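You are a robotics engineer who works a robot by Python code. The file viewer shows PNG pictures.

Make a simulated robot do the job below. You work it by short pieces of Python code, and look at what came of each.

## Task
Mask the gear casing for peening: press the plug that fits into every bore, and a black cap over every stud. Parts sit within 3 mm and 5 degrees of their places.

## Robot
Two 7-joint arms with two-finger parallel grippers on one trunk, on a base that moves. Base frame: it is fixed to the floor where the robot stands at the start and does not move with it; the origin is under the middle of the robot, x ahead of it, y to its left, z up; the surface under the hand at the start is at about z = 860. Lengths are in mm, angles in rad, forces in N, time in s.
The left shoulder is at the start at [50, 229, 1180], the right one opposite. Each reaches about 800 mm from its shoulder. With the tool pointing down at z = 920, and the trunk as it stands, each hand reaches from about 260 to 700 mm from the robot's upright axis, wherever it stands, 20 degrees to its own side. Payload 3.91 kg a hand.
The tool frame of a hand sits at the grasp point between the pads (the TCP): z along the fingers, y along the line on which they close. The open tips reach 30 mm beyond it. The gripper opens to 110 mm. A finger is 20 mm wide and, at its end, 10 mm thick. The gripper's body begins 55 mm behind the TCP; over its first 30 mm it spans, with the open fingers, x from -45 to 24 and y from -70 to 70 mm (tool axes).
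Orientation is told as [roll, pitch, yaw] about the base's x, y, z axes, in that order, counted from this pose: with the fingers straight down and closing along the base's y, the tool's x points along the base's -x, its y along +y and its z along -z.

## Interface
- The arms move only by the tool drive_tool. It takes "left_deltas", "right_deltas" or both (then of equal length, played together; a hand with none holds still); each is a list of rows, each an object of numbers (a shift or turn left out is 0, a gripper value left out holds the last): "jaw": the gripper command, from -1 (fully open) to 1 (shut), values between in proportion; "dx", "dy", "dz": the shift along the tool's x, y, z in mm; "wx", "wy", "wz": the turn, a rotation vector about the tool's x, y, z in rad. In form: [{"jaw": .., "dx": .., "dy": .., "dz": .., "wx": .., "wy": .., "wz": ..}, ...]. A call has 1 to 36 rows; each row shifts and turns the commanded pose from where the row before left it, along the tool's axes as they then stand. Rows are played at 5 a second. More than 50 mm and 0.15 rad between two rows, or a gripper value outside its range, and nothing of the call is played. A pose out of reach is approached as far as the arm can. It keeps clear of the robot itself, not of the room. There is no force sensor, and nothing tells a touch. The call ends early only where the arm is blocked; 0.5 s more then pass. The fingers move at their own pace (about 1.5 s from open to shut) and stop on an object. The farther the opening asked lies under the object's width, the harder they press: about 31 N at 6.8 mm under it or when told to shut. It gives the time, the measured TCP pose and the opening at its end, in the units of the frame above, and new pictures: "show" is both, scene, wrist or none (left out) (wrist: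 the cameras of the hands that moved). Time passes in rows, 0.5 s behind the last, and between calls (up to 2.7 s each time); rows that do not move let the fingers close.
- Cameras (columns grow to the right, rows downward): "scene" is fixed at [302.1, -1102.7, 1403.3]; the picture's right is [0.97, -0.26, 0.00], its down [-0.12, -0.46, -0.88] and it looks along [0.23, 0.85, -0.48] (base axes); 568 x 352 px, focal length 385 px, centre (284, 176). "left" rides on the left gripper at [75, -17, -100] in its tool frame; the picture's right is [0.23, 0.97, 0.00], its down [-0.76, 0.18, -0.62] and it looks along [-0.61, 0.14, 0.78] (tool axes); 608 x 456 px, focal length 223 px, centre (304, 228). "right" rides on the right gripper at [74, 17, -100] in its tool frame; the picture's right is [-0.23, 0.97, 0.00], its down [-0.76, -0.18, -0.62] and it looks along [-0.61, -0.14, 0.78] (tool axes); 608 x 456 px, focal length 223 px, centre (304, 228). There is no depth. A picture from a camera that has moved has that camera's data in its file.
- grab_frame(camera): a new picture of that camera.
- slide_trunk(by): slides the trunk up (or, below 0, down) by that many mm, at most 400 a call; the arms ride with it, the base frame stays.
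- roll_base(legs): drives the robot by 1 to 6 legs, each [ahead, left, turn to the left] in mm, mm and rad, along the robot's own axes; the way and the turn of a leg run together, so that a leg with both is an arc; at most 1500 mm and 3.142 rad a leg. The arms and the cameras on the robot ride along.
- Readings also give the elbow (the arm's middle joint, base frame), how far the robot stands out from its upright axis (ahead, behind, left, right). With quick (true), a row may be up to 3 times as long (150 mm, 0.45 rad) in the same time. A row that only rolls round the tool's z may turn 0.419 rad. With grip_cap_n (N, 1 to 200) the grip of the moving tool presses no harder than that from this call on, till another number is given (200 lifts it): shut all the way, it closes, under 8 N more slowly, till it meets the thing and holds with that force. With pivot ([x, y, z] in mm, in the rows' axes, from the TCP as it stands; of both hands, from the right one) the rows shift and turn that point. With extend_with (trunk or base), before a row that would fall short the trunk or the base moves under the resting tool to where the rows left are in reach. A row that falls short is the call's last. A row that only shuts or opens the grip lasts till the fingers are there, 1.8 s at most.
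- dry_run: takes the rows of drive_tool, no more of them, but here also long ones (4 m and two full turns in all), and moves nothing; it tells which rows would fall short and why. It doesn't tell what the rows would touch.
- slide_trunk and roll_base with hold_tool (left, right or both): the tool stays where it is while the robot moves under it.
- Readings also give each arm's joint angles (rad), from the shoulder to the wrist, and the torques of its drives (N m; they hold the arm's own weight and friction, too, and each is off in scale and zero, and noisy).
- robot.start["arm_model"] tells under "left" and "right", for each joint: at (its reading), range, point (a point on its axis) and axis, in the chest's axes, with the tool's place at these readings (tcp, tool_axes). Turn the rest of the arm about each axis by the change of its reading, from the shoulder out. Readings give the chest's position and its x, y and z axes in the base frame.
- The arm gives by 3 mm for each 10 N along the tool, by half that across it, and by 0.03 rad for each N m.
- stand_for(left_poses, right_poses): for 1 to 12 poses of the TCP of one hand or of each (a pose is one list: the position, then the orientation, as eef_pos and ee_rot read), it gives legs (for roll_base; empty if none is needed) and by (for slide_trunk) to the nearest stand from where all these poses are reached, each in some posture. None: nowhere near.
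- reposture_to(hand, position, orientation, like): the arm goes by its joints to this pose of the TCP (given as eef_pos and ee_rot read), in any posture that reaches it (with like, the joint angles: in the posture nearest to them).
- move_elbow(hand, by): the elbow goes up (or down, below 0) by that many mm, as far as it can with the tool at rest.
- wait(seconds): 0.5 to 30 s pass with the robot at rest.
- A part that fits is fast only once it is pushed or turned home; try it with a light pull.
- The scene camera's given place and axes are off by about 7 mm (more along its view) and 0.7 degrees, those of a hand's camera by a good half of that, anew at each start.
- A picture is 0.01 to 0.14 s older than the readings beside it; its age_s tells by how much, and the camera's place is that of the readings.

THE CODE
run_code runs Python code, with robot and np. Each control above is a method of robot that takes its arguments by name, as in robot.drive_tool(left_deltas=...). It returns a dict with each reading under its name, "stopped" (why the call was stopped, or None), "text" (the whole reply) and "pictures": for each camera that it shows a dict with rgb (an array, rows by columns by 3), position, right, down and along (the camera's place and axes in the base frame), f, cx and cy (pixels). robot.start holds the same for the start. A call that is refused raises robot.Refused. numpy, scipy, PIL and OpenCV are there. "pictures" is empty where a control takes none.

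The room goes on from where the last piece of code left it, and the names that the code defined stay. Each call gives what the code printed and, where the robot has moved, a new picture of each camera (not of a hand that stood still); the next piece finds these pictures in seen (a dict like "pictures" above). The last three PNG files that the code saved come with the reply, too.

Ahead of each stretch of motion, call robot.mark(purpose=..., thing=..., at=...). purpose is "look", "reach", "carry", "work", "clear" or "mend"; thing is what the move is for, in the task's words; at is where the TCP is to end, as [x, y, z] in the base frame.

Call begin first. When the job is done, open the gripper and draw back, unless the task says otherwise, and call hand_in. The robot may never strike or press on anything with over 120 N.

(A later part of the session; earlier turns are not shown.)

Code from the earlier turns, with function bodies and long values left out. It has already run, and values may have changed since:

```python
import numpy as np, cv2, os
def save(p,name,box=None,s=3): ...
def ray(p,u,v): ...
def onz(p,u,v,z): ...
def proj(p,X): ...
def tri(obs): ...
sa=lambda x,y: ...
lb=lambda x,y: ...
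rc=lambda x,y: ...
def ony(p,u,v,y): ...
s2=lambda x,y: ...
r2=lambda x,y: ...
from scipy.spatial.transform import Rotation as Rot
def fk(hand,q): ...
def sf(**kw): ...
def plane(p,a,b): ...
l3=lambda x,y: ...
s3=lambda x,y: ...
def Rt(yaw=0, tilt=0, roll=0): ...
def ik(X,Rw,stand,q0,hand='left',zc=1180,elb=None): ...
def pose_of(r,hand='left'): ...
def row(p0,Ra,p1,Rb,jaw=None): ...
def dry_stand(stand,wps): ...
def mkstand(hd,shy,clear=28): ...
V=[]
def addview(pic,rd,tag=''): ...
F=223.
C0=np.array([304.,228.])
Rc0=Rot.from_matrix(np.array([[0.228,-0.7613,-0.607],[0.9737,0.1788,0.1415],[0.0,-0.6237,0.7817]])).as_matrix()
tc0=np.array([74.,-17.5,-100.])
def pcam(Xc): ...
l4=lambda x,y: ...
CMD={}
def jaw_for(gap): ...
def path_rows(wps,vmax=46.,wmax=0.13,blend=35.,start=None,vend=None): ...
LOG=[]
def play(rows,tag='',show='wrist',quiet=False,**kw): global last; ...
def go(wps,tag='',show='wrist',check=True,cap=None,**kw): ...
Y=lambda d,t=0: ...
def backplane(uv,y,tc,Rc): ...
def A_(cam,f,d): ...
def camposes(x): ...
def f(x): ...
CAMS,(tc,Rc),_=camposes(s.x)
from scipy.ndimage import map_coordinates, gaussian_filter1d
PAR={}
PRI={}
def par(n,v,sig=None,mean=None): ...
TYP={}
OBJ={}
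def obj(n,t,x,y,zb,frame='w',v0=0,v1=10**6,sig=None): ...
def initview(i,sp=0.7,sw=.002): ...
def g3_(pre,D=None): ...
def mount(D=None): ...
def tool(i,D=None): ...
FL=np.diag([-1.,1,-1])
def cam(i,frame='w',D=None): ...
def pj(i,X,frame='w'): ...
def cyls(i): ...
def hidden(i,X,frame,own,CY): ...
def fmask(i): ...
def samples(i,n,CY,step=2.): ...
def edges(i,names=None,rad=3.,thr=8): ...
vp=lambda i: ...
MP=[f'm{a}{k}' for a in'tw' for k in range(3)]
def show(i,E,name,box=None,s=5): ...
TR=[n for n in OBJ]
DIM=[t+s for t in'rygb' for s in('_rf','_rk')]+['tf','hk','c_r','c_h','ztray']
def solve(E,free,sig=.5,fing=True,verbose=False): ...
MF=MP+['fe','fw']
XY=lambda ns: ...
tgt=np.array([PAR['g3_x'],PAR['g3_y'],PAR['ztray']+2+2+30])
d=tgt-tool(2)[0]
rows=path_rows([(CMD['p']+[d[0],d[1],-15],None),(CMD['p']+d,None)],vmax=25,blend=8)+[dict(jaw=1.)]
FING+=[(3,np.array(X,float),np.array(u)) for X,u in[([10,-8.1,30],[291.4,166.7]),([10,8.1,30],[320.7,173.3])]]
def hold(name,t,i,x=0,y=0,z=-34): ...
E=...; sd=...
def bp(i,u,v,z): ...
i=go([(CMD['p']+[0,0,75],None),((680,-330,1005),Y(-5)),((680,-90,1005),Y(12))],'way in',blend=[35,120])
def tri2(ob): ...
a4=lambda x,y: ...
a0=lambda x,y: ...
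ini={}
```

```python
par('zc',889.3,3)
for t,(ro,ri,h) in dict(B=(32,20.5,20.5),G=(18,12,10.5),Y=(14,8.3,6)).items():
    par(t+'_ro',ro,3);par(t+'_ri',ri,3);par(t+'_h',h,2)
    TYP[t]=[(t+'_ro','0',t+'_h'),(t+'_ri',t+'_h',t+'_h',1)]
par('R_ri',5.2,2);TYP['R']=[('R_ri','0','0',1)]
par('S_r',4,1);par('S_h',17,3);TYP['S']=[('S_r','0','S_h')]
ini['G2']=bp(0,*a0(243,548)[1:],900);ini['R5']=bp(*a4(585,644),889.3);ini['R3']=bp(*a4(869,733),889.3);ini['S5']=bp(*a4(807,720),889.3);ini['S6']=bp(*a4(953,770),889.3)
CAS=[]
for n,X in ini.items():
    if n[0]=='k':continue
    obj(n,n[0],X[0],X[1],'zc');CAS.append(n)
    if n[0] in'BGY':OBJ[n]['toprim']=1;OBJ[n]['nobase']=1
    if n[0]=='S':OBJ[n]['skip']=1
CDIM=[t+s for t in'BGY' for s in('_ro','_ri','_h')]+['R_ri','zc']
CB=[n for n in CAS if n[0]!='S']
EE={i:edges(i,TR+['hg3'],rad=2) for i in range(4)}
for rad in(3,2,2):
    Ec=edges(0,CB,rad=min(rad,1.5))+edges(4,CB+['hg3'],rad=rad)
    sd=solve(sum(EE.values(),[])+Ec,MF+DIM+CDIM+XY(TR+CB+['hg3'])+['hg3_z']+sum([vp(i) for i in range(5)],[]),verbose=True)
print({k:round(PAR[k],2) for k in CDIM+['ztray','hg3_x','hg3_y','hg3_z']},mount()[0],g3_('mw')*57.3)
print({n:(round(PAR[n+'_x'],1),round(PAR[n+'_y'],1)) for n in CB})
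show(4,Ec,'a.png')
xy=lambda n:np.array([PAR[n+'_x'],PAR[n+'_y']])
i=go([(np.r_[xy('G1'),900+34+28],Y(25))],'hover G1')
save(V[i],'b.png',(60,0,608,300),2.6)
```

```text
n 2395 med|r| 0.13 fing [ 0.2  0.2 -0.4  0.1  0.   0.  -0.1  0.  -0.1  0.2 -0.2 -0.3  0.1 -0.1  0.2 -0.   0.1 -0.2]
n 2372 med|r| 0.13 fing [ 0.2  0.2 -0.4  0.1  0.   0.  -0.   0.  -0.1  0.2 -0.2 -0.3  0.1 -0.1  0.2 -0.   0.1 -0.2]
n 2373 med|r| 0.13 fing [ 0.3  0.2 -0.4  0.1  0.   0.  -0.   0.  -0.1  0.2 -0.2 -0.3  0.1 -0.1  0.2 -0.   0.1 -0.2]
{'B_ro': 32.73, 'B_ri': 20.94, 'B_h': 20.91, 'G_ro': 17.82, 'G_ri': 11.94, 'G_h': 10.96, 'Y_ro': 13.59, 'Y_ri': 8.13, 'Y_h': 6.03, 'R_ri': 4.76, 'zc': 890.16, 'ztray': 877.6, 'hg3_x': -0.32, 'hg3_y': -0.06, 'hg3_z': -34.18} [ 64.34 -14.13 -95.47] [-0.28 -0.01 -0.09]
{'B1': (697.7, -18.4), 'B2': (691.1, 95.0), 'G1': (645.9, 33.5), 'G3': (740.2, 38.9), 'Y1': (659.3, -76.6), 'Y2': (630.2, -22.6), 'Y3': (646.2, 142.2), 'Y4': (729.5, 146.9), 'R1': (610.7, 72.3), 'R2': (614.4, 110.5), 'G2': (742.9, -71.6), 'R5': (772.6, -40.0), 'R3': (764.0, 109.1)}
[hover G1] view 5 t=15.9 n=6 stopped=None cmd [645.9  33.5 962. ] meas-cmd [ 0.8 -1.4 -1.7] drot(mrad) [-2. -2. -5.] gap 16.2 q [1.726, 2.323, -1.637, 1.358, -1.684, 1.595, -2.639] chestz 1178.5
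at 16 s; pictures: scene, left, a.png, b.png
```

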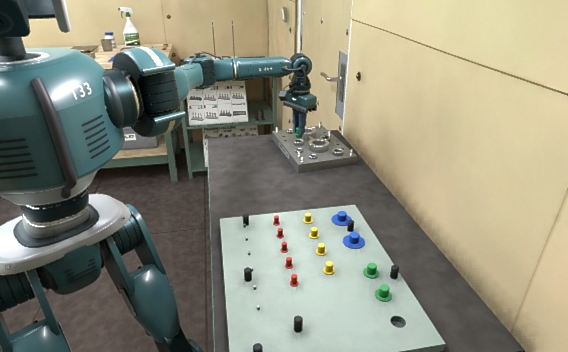

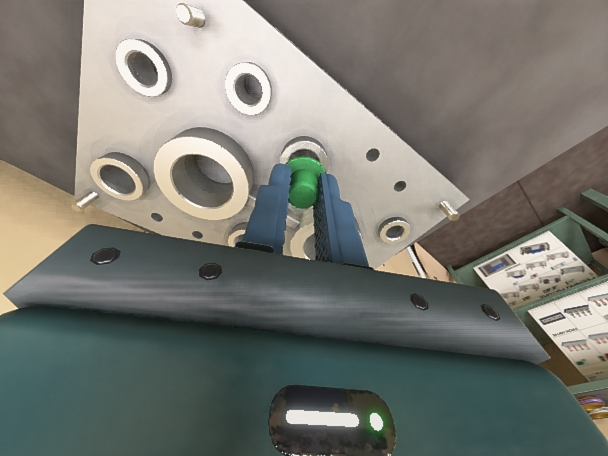

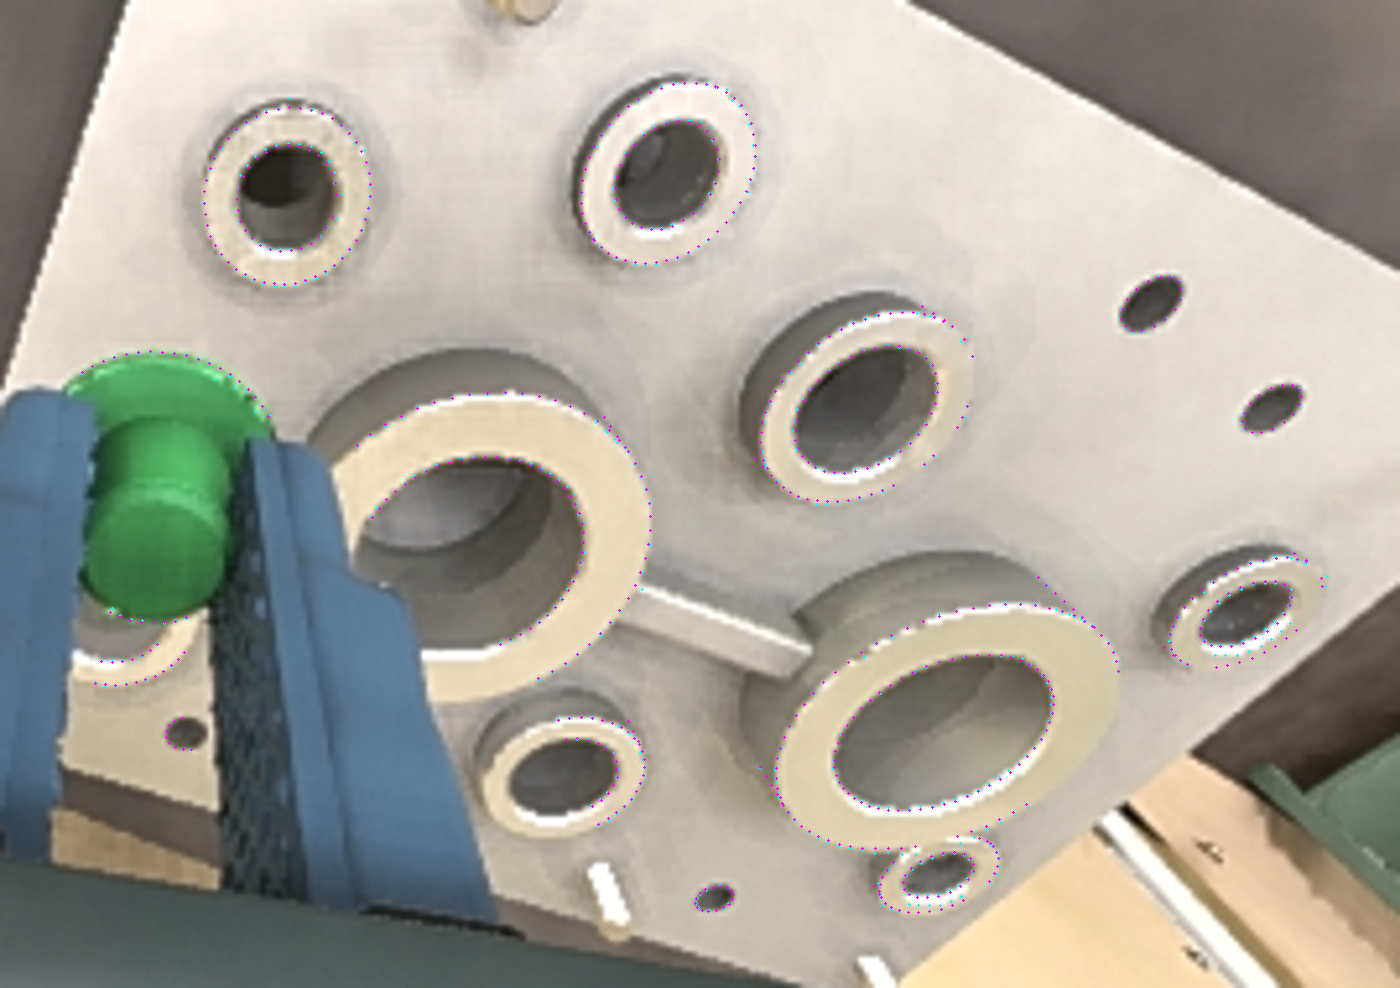

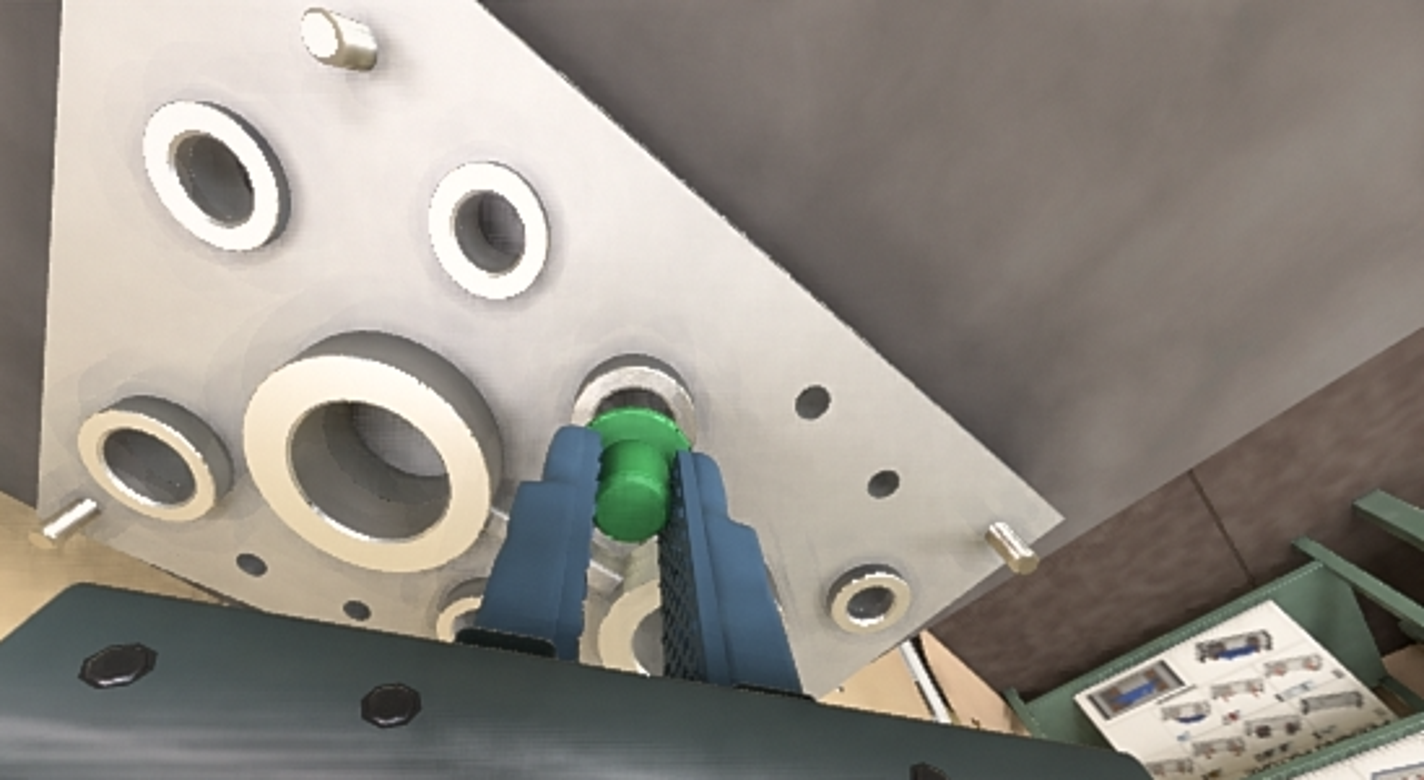

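```python
initview(5)
a5=lambda x,y:(5,60+x/2.6,y/2.6)
for n,q in dict(R4=(356,610),S4=(90,507)).items():
    X=bp(*a5(*q),890.2);obj(n,n[0],X[0],X[1],'zc');CAS.append(n);print(n,X)
OBJ['S4']['skip']=1;CB.append('R4')
def fitview(i,names,extra=[],rads=(4,2.5,2)):
    for rad in rads:
        E=edges(i,names,rad=rad);sd=solve(E,vp(i)+extra,fing=False)
    EE[i]=E;return sd
fitview(5,CB+['hg3'])
def bundle(views,names,more=[],rad=2,re=True):
    for i in views:
        if re: EE[i]=edges(i,names,rad=rad if i else 1.5)
    E=sum([EE[i] for i in views],[]);ns=sorted({e['n'] for e in E})
    return solve(E,MF+DIM+CDIM+more+XY(ns)+[n+'_z' for n in ns if n[0]=='h']+sum([vp(i) for i in views],[]),verbose=True)
for _ in range(2): sd=bundle(range(6),TR+CB+['hg3'])
print({k:round(PAR[k],2) for k in CDIM+['ztray','hg3_x','hg3_y','hg3_z']},mount()[0],g3_('mw')*57.3)
print({n:(round(PAR[n+'_x'],1),round(PAR[n+'_y'],1)) for n in CB})
for i in range(6):print(i,g3_(f'v{i}t'),g3_(f'v{i}w')*1000,tool(i)[0]-V[i].get('cp',0))
show(5,EE[5],'a.png')
def heldpos(i,h,dz=0):
    p,Rw=tool(i);return p+Rw@FL@np.array([PAR[h+'_x'],PAR[h+'_y'],PAR[h+'_z']+dz])
def seat(n): return np.r_[xy(n),PAR['zc']+(PAR[n[0]+'_h'] if n[0] in'BGY' else 0)]
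d=seat('G1')-heldpos(5,'hg3');print('to go',d)
```

```text
R4 [771.14  -3.19 890.2 ]
S4 [781.91 -89.23 890.2 ]
n 3060 med|r| 0.15 fing [ 0.2  0.2 -0.5  0.1 -0.   0.  -0.1  0.  -0.1  0.2 -0.2 -0.3  0.1 -0.1  0.2 -0.   0.1 -0.2]
n 3071 med|r| 0.16 fing [ 0.2  0.2 -0.5  0.1 -0.   0.  -0.1  0.  -0.1  0.2 -0.2 -0.3  0.1 -0.1  0.2 -0.   0.1 -0.2]
{'B_ro': 32.74, 'B_ri': 21.08, 'B_h': 20.9, 'G_ro': 17.78, 'G_ri': 12.06, 'G_h': 10.78, 'Y_ro': 13.7, 'Y_ri': 8.18, 'Y_h': 5.85, 'R_ri': 4.88, 'zc': 889.61, 'ztray': 877.64, 'hg3_x': -0.26, 'hg3_y': 0.01, 'hg3_z': -34.25} [ 64.2  -14.27 -95.51] [-0.23  0.05 -0.06]
{'B1': (698.4, -18.4), 'B2': (691.8, 95.1), 'G1': (646.4, 33.7), 'G3': (741.0, 39.1), 'Y1': (659.8, -76.6), 'Y2': (630.7, -22.4), 'Y3': (646.9, 142.7), 'Y4': (730.3, 147.2), 'R1': (611.2, 72.4), 'R2': (614.9, 110.7), 'G2': (743.6, -71.7), 'R5': (773.0, -39.9), 'R3': (764.6, 109.0), 'R4': (771.1, -3.2)}
0 [0.01 0.25 0.63] [-1.24 -0.38 -0.21] [ 416.11  -26.64 1190.42]
1 [ 0.31 -0.05  0.1 ] [-2.43  0.76 -0.88] [ 207.27 -700.87 1189.61]
2 [ 0.39  0.12 -0.18] [-0.04 -0.38 -0.08] [-0.63 -0.79  0.64]
3 [-0.56 -0.03 -0.71] [-0.36 -0.52 -0.46] [-0.48 -1.53  0.49]
4 [ 0.31 -0.32 -0.41] [-0.53  1.51 -0.09] [ 1.03 -0.08 -2.44]
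5 [-0.46  0.02  0.31] [2.86 3.13 0.98] [ 0.21 -1.22 -1.13]
to go [  0.55   1.46 -26.23]
at 16 s; pictures: a.png
```

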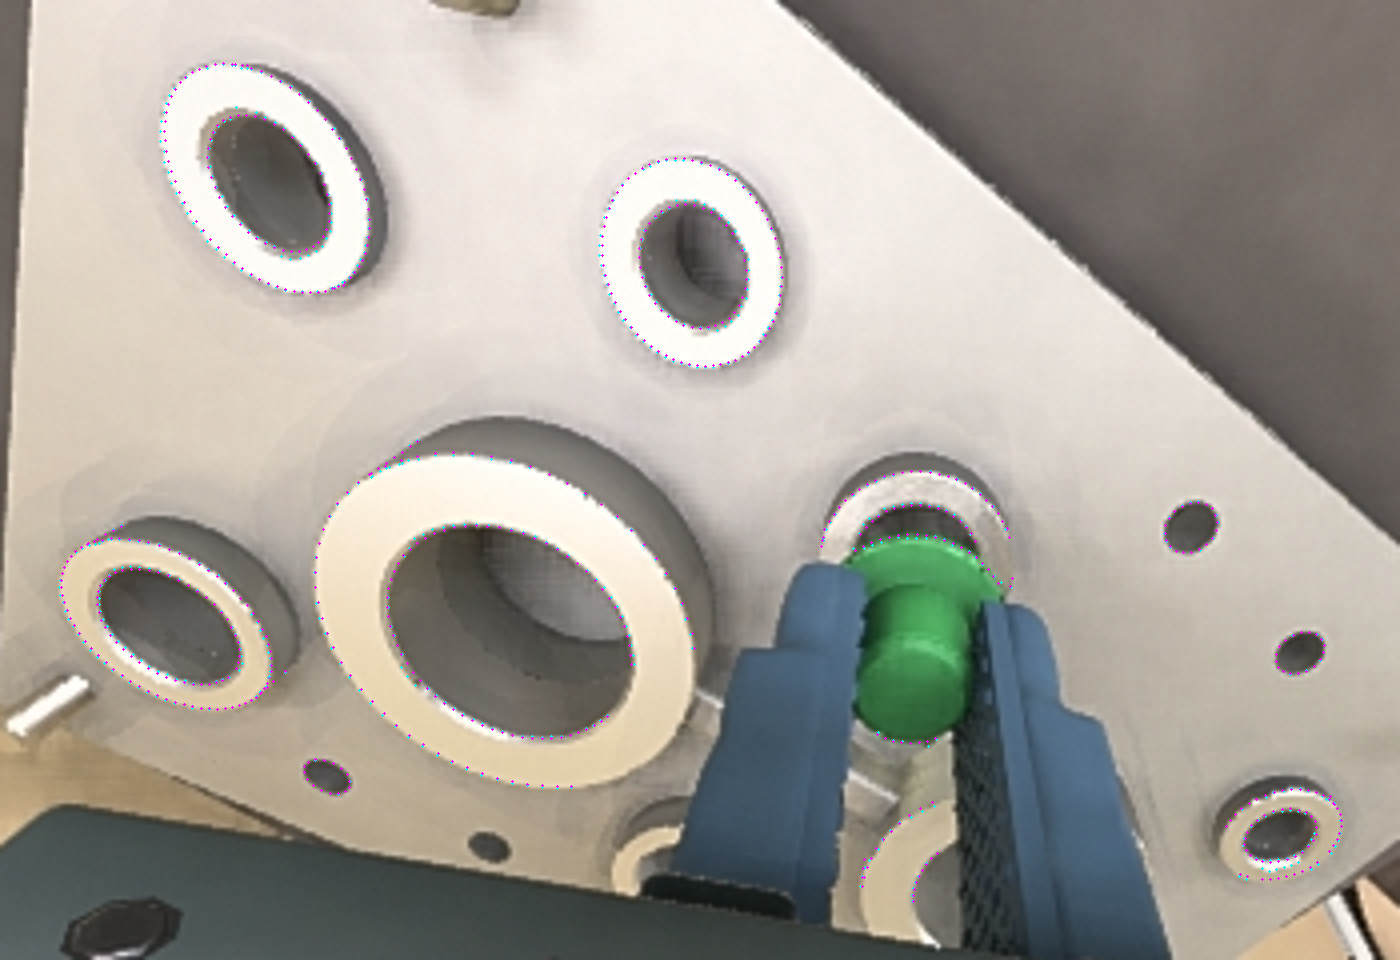

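```python
p0=CMD['p'].copy()
i=go([(p0+[d[0],d[1],-6],None),(p0+d+[0,0,3],None)],'enter G1',vmax=14,blend=3)
fitview(i,CB+['hg3'])
hold('hx','g',i,PAR['hg3_x'],PAR['hg3_y'],PAR['hg3_z']);OBJ['hg3']['v1']=i-1
E=edges(i,['hx'],rad=3);sd=solve(E,['hx_x','hx_y','hx_z'],fing=False);print([round(PAR['hx_'+k],2) for k in'xyz'],sd)
print('tool-cmd',tool(i)[0]-CMD['p'],'to go',seat('G1')-heldpos(i,'hg3'),last['left_joint torques'],LOG[-2][2]['left_joint torques'])
del OBJ['hx'];OBJ['hg3']['v1']=10**6
save(V[i],'a.png',(220,110,400,260),7)
```

```text
[enter G1] view 6 t=17.2 n=4 stopped=None cmd [646.4  35.  938.8] meas-cmd [ 0.2 -1.  -1.3] drot(mrad) [-0. -1.  1.] gap 16.2 q [1.787, 2.327, -1.714, 1.34, -1.719, 1.55, -2.644] chestz 1181.1
[-0.69, 0.08, -33.66] {'hx_x': 0.2356280845029935, 'hx_y': 0.16529961744378044, 'hx_z': 0.5112831310578855}
tool-cmd [ 0.29 -1.14 -1.05] to go [-0.15 -0.12 -3.08] [-3.62, -2.28, 3.48, 1.14, 0.12, 0.58, 0.04] [-4.15, -1.86, 4.95, 1.24, -0.03, -0.06, 0.07]
at 17 s; pictures: scene, left, a.png
```

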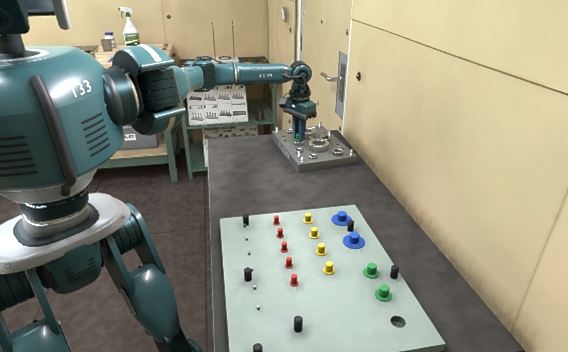

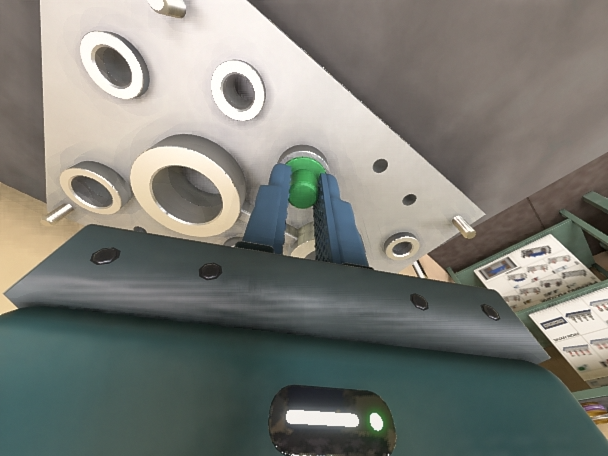

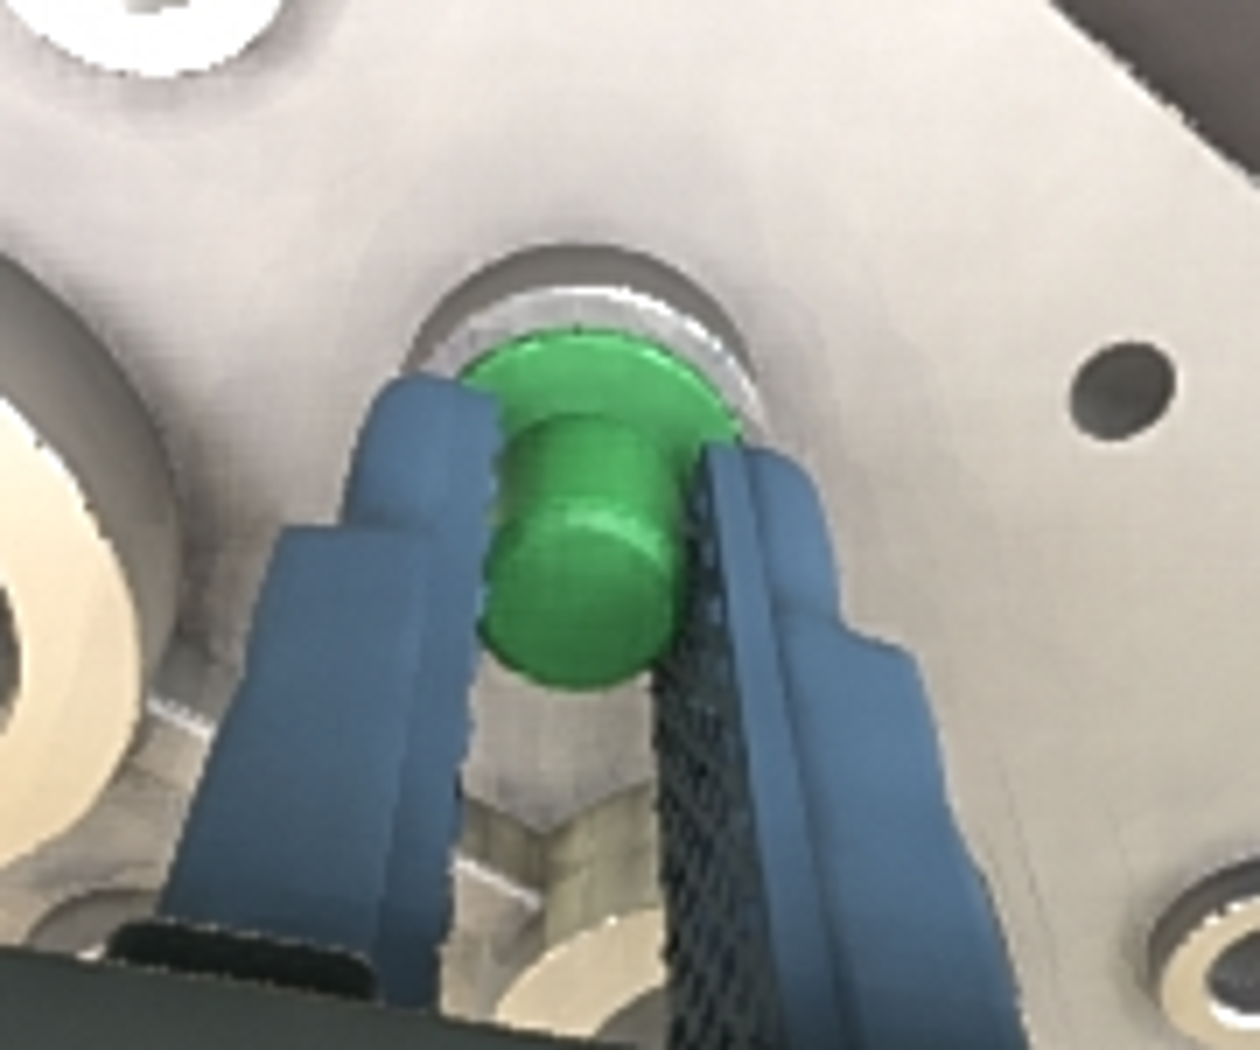

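```python
robot.mark(purpose='work',thing='green plug',at=[646.4,33.7,934.6])
def heldfit(i,h,rad=3):
    t=OBJ[h]['t'];hold('hx',t,i,PAR[h+'_x'],PAR[h+'_y'],PAR[h+'_z']);sv=OBJ[h]['v1'];OBJ[h]['v1']=i-1
    for r_ in(rad,2):
        E=edges(i,['hx'],rad=r_);solve(E,['hx_x','hx_y','hx_z'],fing=False)
    del OBJ['hx'];OBJ[h]['v1']=sv
    return np.array([PAR['hx_'+k] for k in'xyz'])
def status(i,h,n):
    fitview(i,[c for c in CB if not OBJ[c].get('skip')]);hx=heldfit(i,h)
    print('  tool-cmd',(tool(i)[0]-CMD['p']).round(2),'held',hx.round(2),'(was',[round(PAR[h+'_'+k],2) for k in'xyz'],') to go',(seat(n)-heldpos(i,h)).round(2),'tau',last['left_joint torques'])
i=play([dict(dz=4),dict(dz=4),dict(dz=3)],'press G1')
status(i,'hg3','G1')
save(V[i],'a.png',(220,110,400,260),7)
```

```text
[press G1] view 7 t=17.9 n=3 stopped=None cmd [646.4  35.  927.8] meas-cmd [1.  0.4 7.1] drot(mrad) [-0. -2.  1.] gap 16.2 q [1.791, 2.321, -1.728, 1.33, -1.717, 1.538, -2.648] chestz 1182.2
  tool-cmd [ 0.63 -1.16  7.64] held [  7.55   1.83 -46.11] (was [-0.26, 0.01, -34.25] ) to go [-0.54 -0.14 -0.77] tau [-3.27, -1.26, -0.6, 1.06, 0.49, 0.35, 0.06]
at 18 s; pictures: scene, a.png
```

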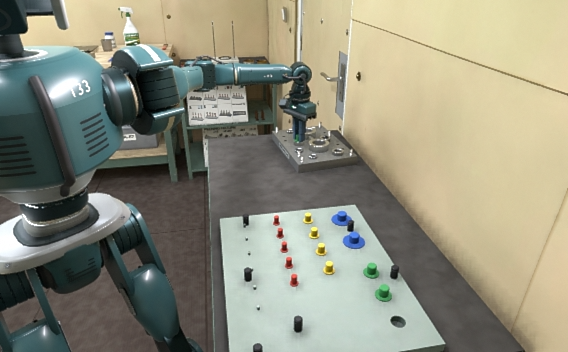

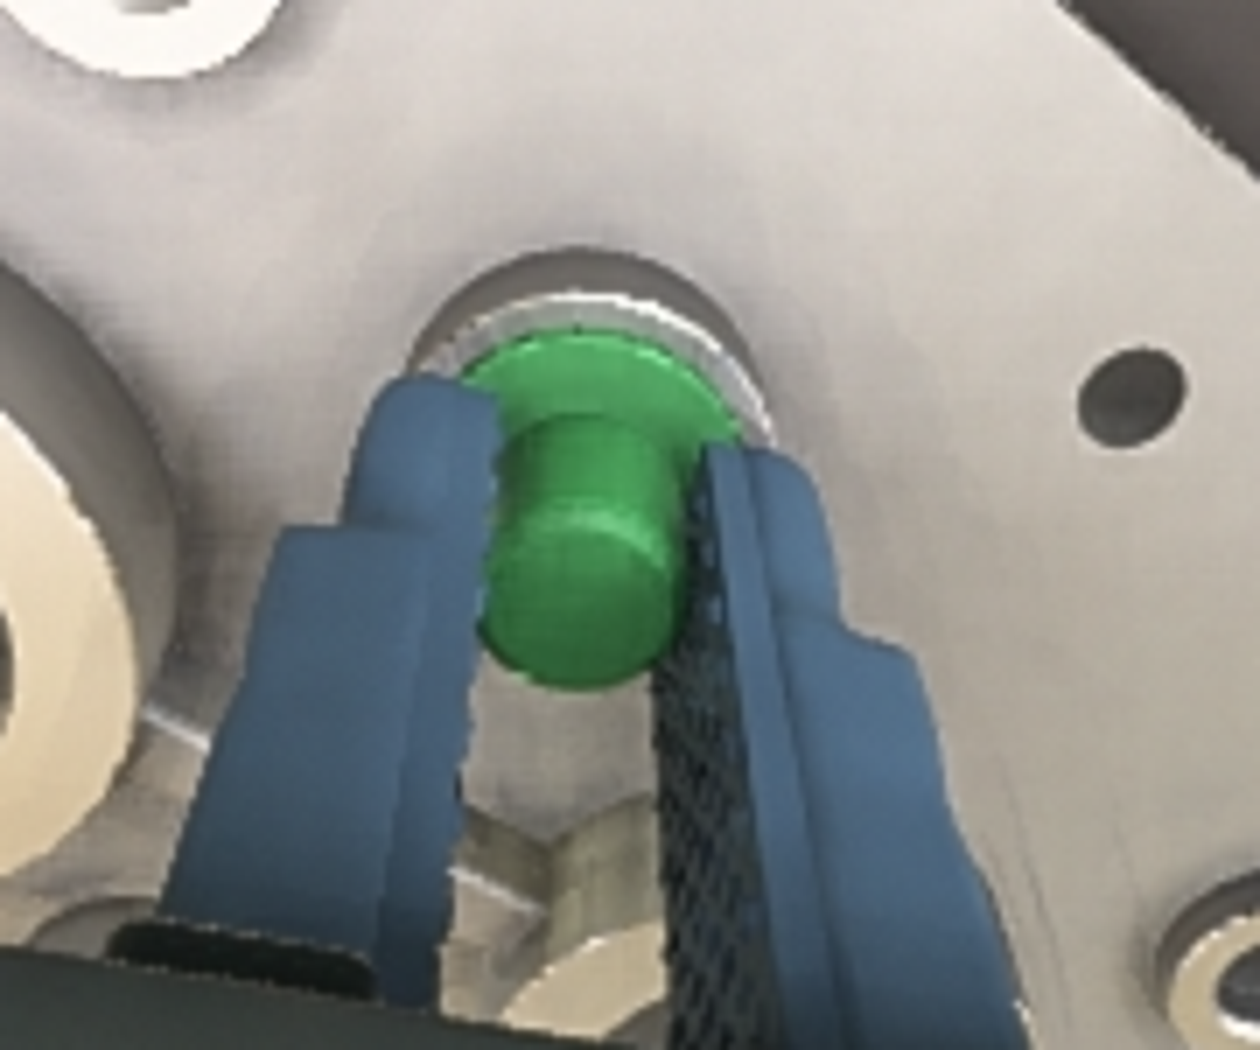

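```python
i=play([dict(dz=-6),dict(dz=-4.7)],'pull G1')
status(i,'hg3','G1')
print([ (k,tool(k)[0].round(2)) for k in(6,7,8)])
save(V[i],'a.png',(220,110,400,260),7)
```

```text
[pull G1] view 8 t=18.6 n=2 stopped=None cmd [646.4  35.  938.5] meas-cmd [ 1.1  0.4 -3.6] drot(mrad) [-0. -1.  1.] gap 16.2 q [1.78, 2.327, -1.719, 1.34, -1.712, 1.539, -2.642] chestz 1182.1
  tool-cmd [ 0.68 -1.14 -3.07] held [  3.57   0.93 -40.06] (was [-0.26, 0.01, -34.25] ) to go [-0.54 -0.13 -0.76] tau [-4.03, -2.14, 4.92, 1.73, -0.1, 0.49, 0.08]
[(6, array([646.72,  33.81, 937.72])), (7, array([647.07,  33.8 , 935.41])), (8, array([647.12,  33.81, 935.4 ]))]
at 19 s; pictures: scene, a.png
```

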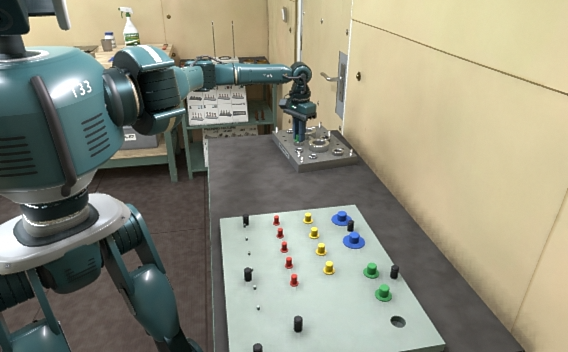

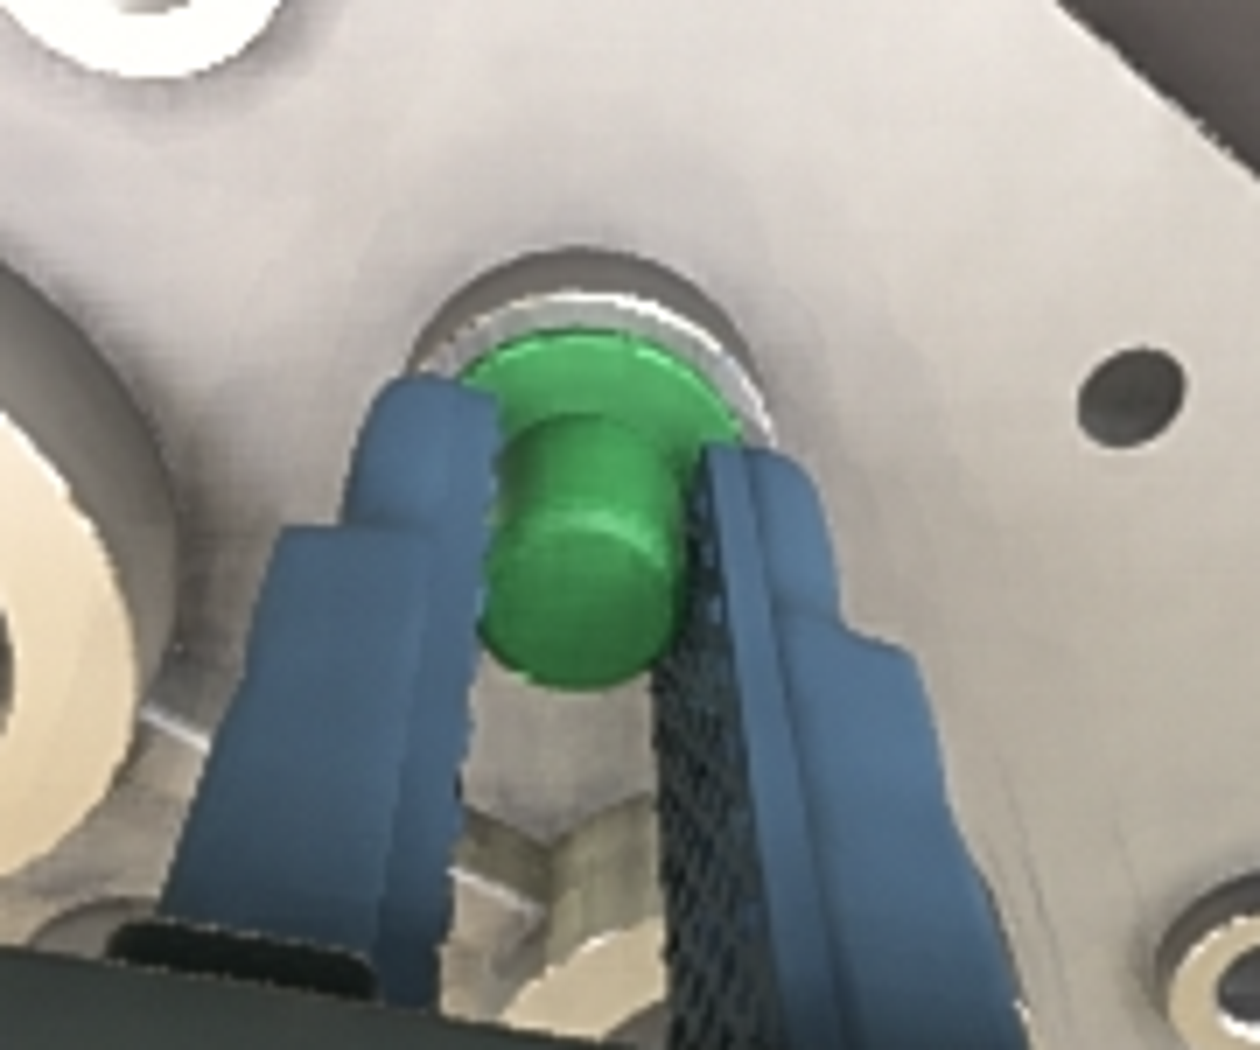

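```python
robot.mark(purpose='clear',thing='green plug',at=[646.4,35,938.5])
i=play([dict(jaw=jaw_for(32))],'release G1')
OBJ['hg3']['v1']=i-1
par('pG1_z',seat('G1')[2]);obj('pG1','g',*xy('G1'),'pG1_z',v0=i)
fitview(i,CB);print(tool(i)[0],tool(i)[0]-CMD['p'],last['left_joint torques'])
save(V[i],'a.png',(220,110,400,260),7)
```

```text
[release G1] view 9 t=19.2 n=1 stopped=None cmd [646.4  35.  938.5] meas-cmd [-0.3  1.1 -2.5] drot(mrad) [-0. -1.  1.] gap 32.1 q [1.778, 2.328, -1.716, 1.342, -1.71, 1.543, -2.644] chestz 1181.7
[645.96  34.45 937.32] [-0.47 -0.5  -1.15] [-3.87, -3.2, 4.57, 1.01, 0.12, 0.09, 0.0]
at 19 s; pictures: scene, left, a.png
```

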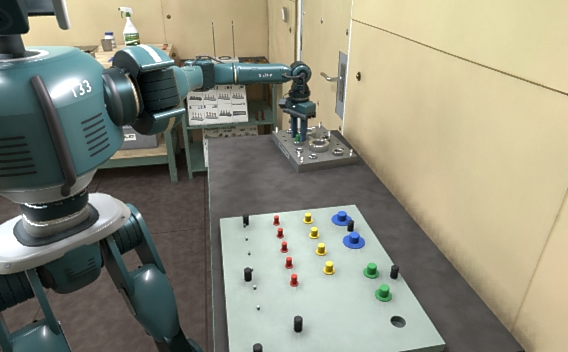

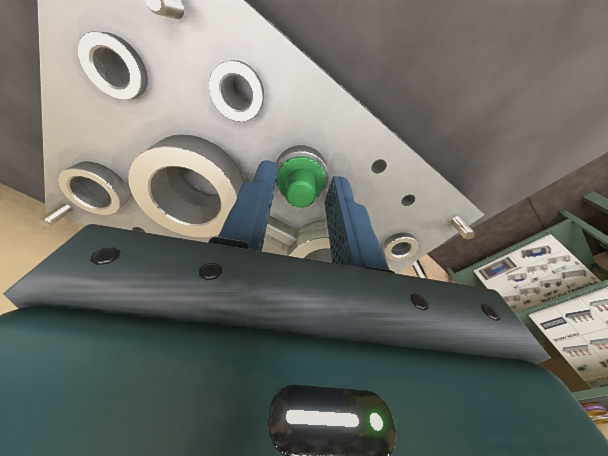

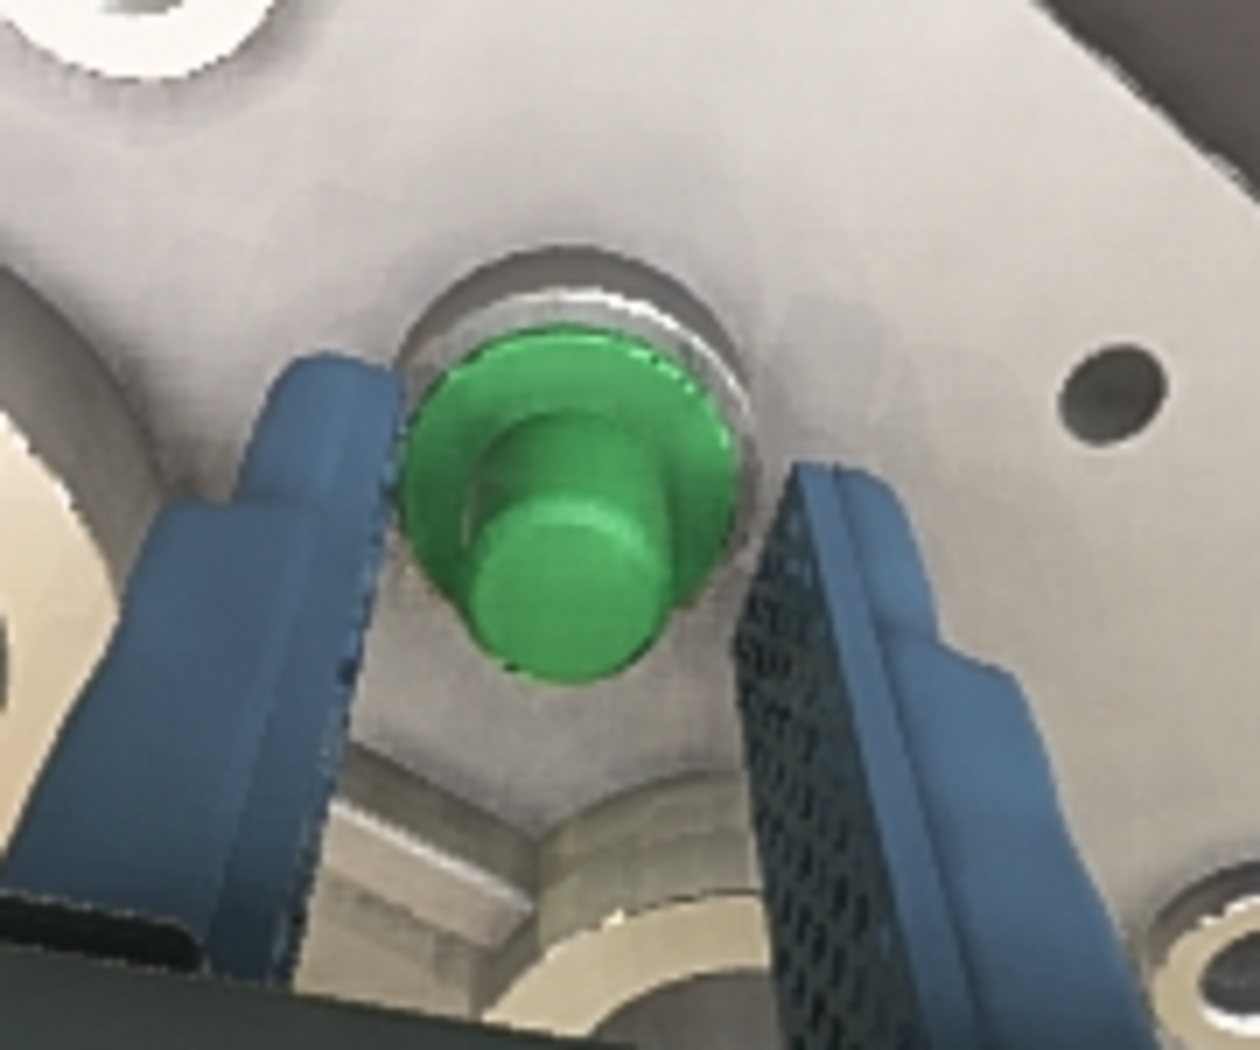

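```python
CH=dict(r=np.array([1,-.5,-.5]),g=np.array([-.5,1,-.5]),b=np.array([-.5,-.5,1]),y=np.array([.5,.5,-1]))
def edges(i,names=None,rad=3.,thr=8):
    initview(i);CY=cyls(i);out=[]
    for n,o in OBJ.items():
        if not(o['v0']<=i<=o['v1']) or (names is not None and n not in names) or o.get('skip'):continue
        sm=samples(i,n,CY)
        if len(sm)<6:continue
        u=np.array([s['u'] for s in sm]);nn=np.array([s['nn'] for s in sm]);tt=np.c_[-nn[:,1],nn[:,0]]
        ts=np.arange(-rad-1.5,rad+1.51,.25);pr=0
        for k in(-.7,0,.7):
            Q=u[:,None]+ts[None,:,None]*nn[:,None]+k*tt[:,None]-.5
            pr=pr+np.stack([map_coordinates(V[i]['f'][...,c],[Q[...,1],Q[...,0]],order=1,mode='nearest') for c in range(3)],-1)/3
        gr=gaussian_filter1d(pr,2.,axis=1,order=1,mode='nearest')*4;t=o['t']
        if t in CH: cw=np.clip(-gaussian_filter1d((pr@CH[t])/(pr.mean(-1)+15),3.,axis=1,order=1,mode='nearest')*4/.1,0,1)
        for k,s in enumerate(sm):
            g=gr[k].mean(-1)*s['c'][3] if len(s['c'])>3 else (gr[k].mean(-1) if t=='c' else np.linalg.norm(gr[k],axis=-1)/1.73)
            w=g*np.exp(-.5*(ts/(rad*1.2))**2)
            if t in CH:w=w*cw[k]**2
            j=6+np.argmax(w[6:-6]);j=j-2+np.argmax(g[j-2:j+3])
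            if g[j]<thr or g[j]<g[j-1] or g[j]<g[j+1] or (t in CH and cw[k][j]<.4):continue
            dd=.5*(g[j-1]-g[j+1])/(g[j-1]-2*g[j]+g[j+1]-1e-9)
            s['e']=s['u']+(ts[j]+.25*dd)*s['nn'];s['g']=g[j];out.append(s)
    return out
for _ in range(2): sd=bundle([0,1,2,3,4,5,8,9],TR+CB+['hg3','pG1'],more=['pG1_z'])
print({k:round(PAR[k],2) for k in DIM+CDIM+['hg3_x','hg3_y','hg3_z']},mount()[0],g3_('mw')*57.3)
print('plug-seat',np.r_[xy('pG1'),PAR['pG1_z']]-seat('G1'),sd['pG1_z'],'held-seat',heldpos(8,'hg3')-seat('G1'))
print([heldfit(k,'hg3').round(2) for k in(3,4,5,6,7,8)])
t_,Rm_=mount()
def onx(uv,x=9.6):
    d=Rm_@np.r_[(np.array(uv)-C0)/F,1];return (t_+d*(x-t_[0])/d[0]).round(1)
print([onx((200+x/5,60+y/5)) for x,y in[(283,505),(243,601),(190,601),(155,690),(120,750),(60,875),(745,598),(800,720),(850,738),(885,860),(950,995)]])
# door frame with the calibrated cameras
def plane2(c,a,b):
    t,Rm,ff,cc=c;d=[Rm@np.r_[(np.array(q)-cc)/ff,1] for q in(a,b)];n=np.cross(*d);n/=np.linalg.norm(n);return n,n@t
n1,c1=plane2(CAMS['S'],(260+652/7,0),(260+582/7,945/7)); n2,c2=plane2(CAMS['R0'],(480+425/7,170+752/7),(480+835/7,170+1190/7))
print([np.linalg.solve([n1,n2,[0,0,1]],[c1,c2,z]).round() for z in(900,1100)])
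show(9,EE[9],'a.png')
```

```text
n 4281 med|r| 0.19 fing [ 0.2  0.2 -0.5  0.1 -0.   0.  -0.1 -0.  -0.1  0.2 -0.1 -0.3  0.1 -0.1  0.3 -0.   0.1 -0.1]
n 4278 med|r| 0.19 fing [ 0.2  0.2 -0.5  0.1 -0.  -0.  -0.1 -0.  -0.1  0.2 -0.1 -0.3  0.1 -0.1  0.3 -0.   0.1 -0.1]
{'r_rf': 8.22, 'r_rk': 5.88, 'y_rf': 11.49, 'y_rk': 7.53, 'g_rf': 15.51, 'g_rk': 8.91, 'b_rf': 24.35, 'b_rk': 10.86, 'tf': 1.86, 'hk': 18.98, 'c_r': 7.24, 'c_h': 23.28, 'ztray': 877.62, 'B_ro': 32.69, 'B_ri': 21.1, 'B_h': 20.87, 'G_ro': 17.78, 'G_ri': 12.04, 'G_h': 10.81, 'Y_ro': 13.73, 'Y_ri': 8.19, 'Y_h': 5.89, 'R_ri': 4.95, 'zc': 889.29, 'hg3_x': -0.32, 'hg3_y': -0.02, 'hg3_z': -34.16} [ 64.16 -14.56 -95.52] [-0.24  0.16 -0.03]
plug-seat [0.52 0.22 1.07] 1.3026255836514549 held-seat [0.43 0.1  1.05]
[array([ -0.58,  -0.13, -33.65]), array([ -0.1 ,  -0.04, -34.66]), array([  0.29,   0.56, -35.18]), array([ -0.7 ,   0.06, -33.64]), array([  9.23,   2.18, -48.71]), array([  4.74,   1.12, -41.85])]
[array([  9.6, -29.1,  27.1]), array([  9.6, -29.1,   3.4]), array([  9.6, -33.7,   1.3]), array([  9.6, -33. , -14.7]), array([  9.6, -33.4, -23.7]), array([  9.6, -33.3, -38.6]), array([ 9.6, 26.9, 29.7]), array([ 9.6, 28.4,  2.7]), array([ 9.6, 33.6,  1.1]), array([  9.6,  31.9, -19.1]), array([  9.6,  32.9, -35.3])]
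[array([884., 208., 900.]), array([ 872.,  186., 1100.])]
at 19 s; pictures: a.png
```

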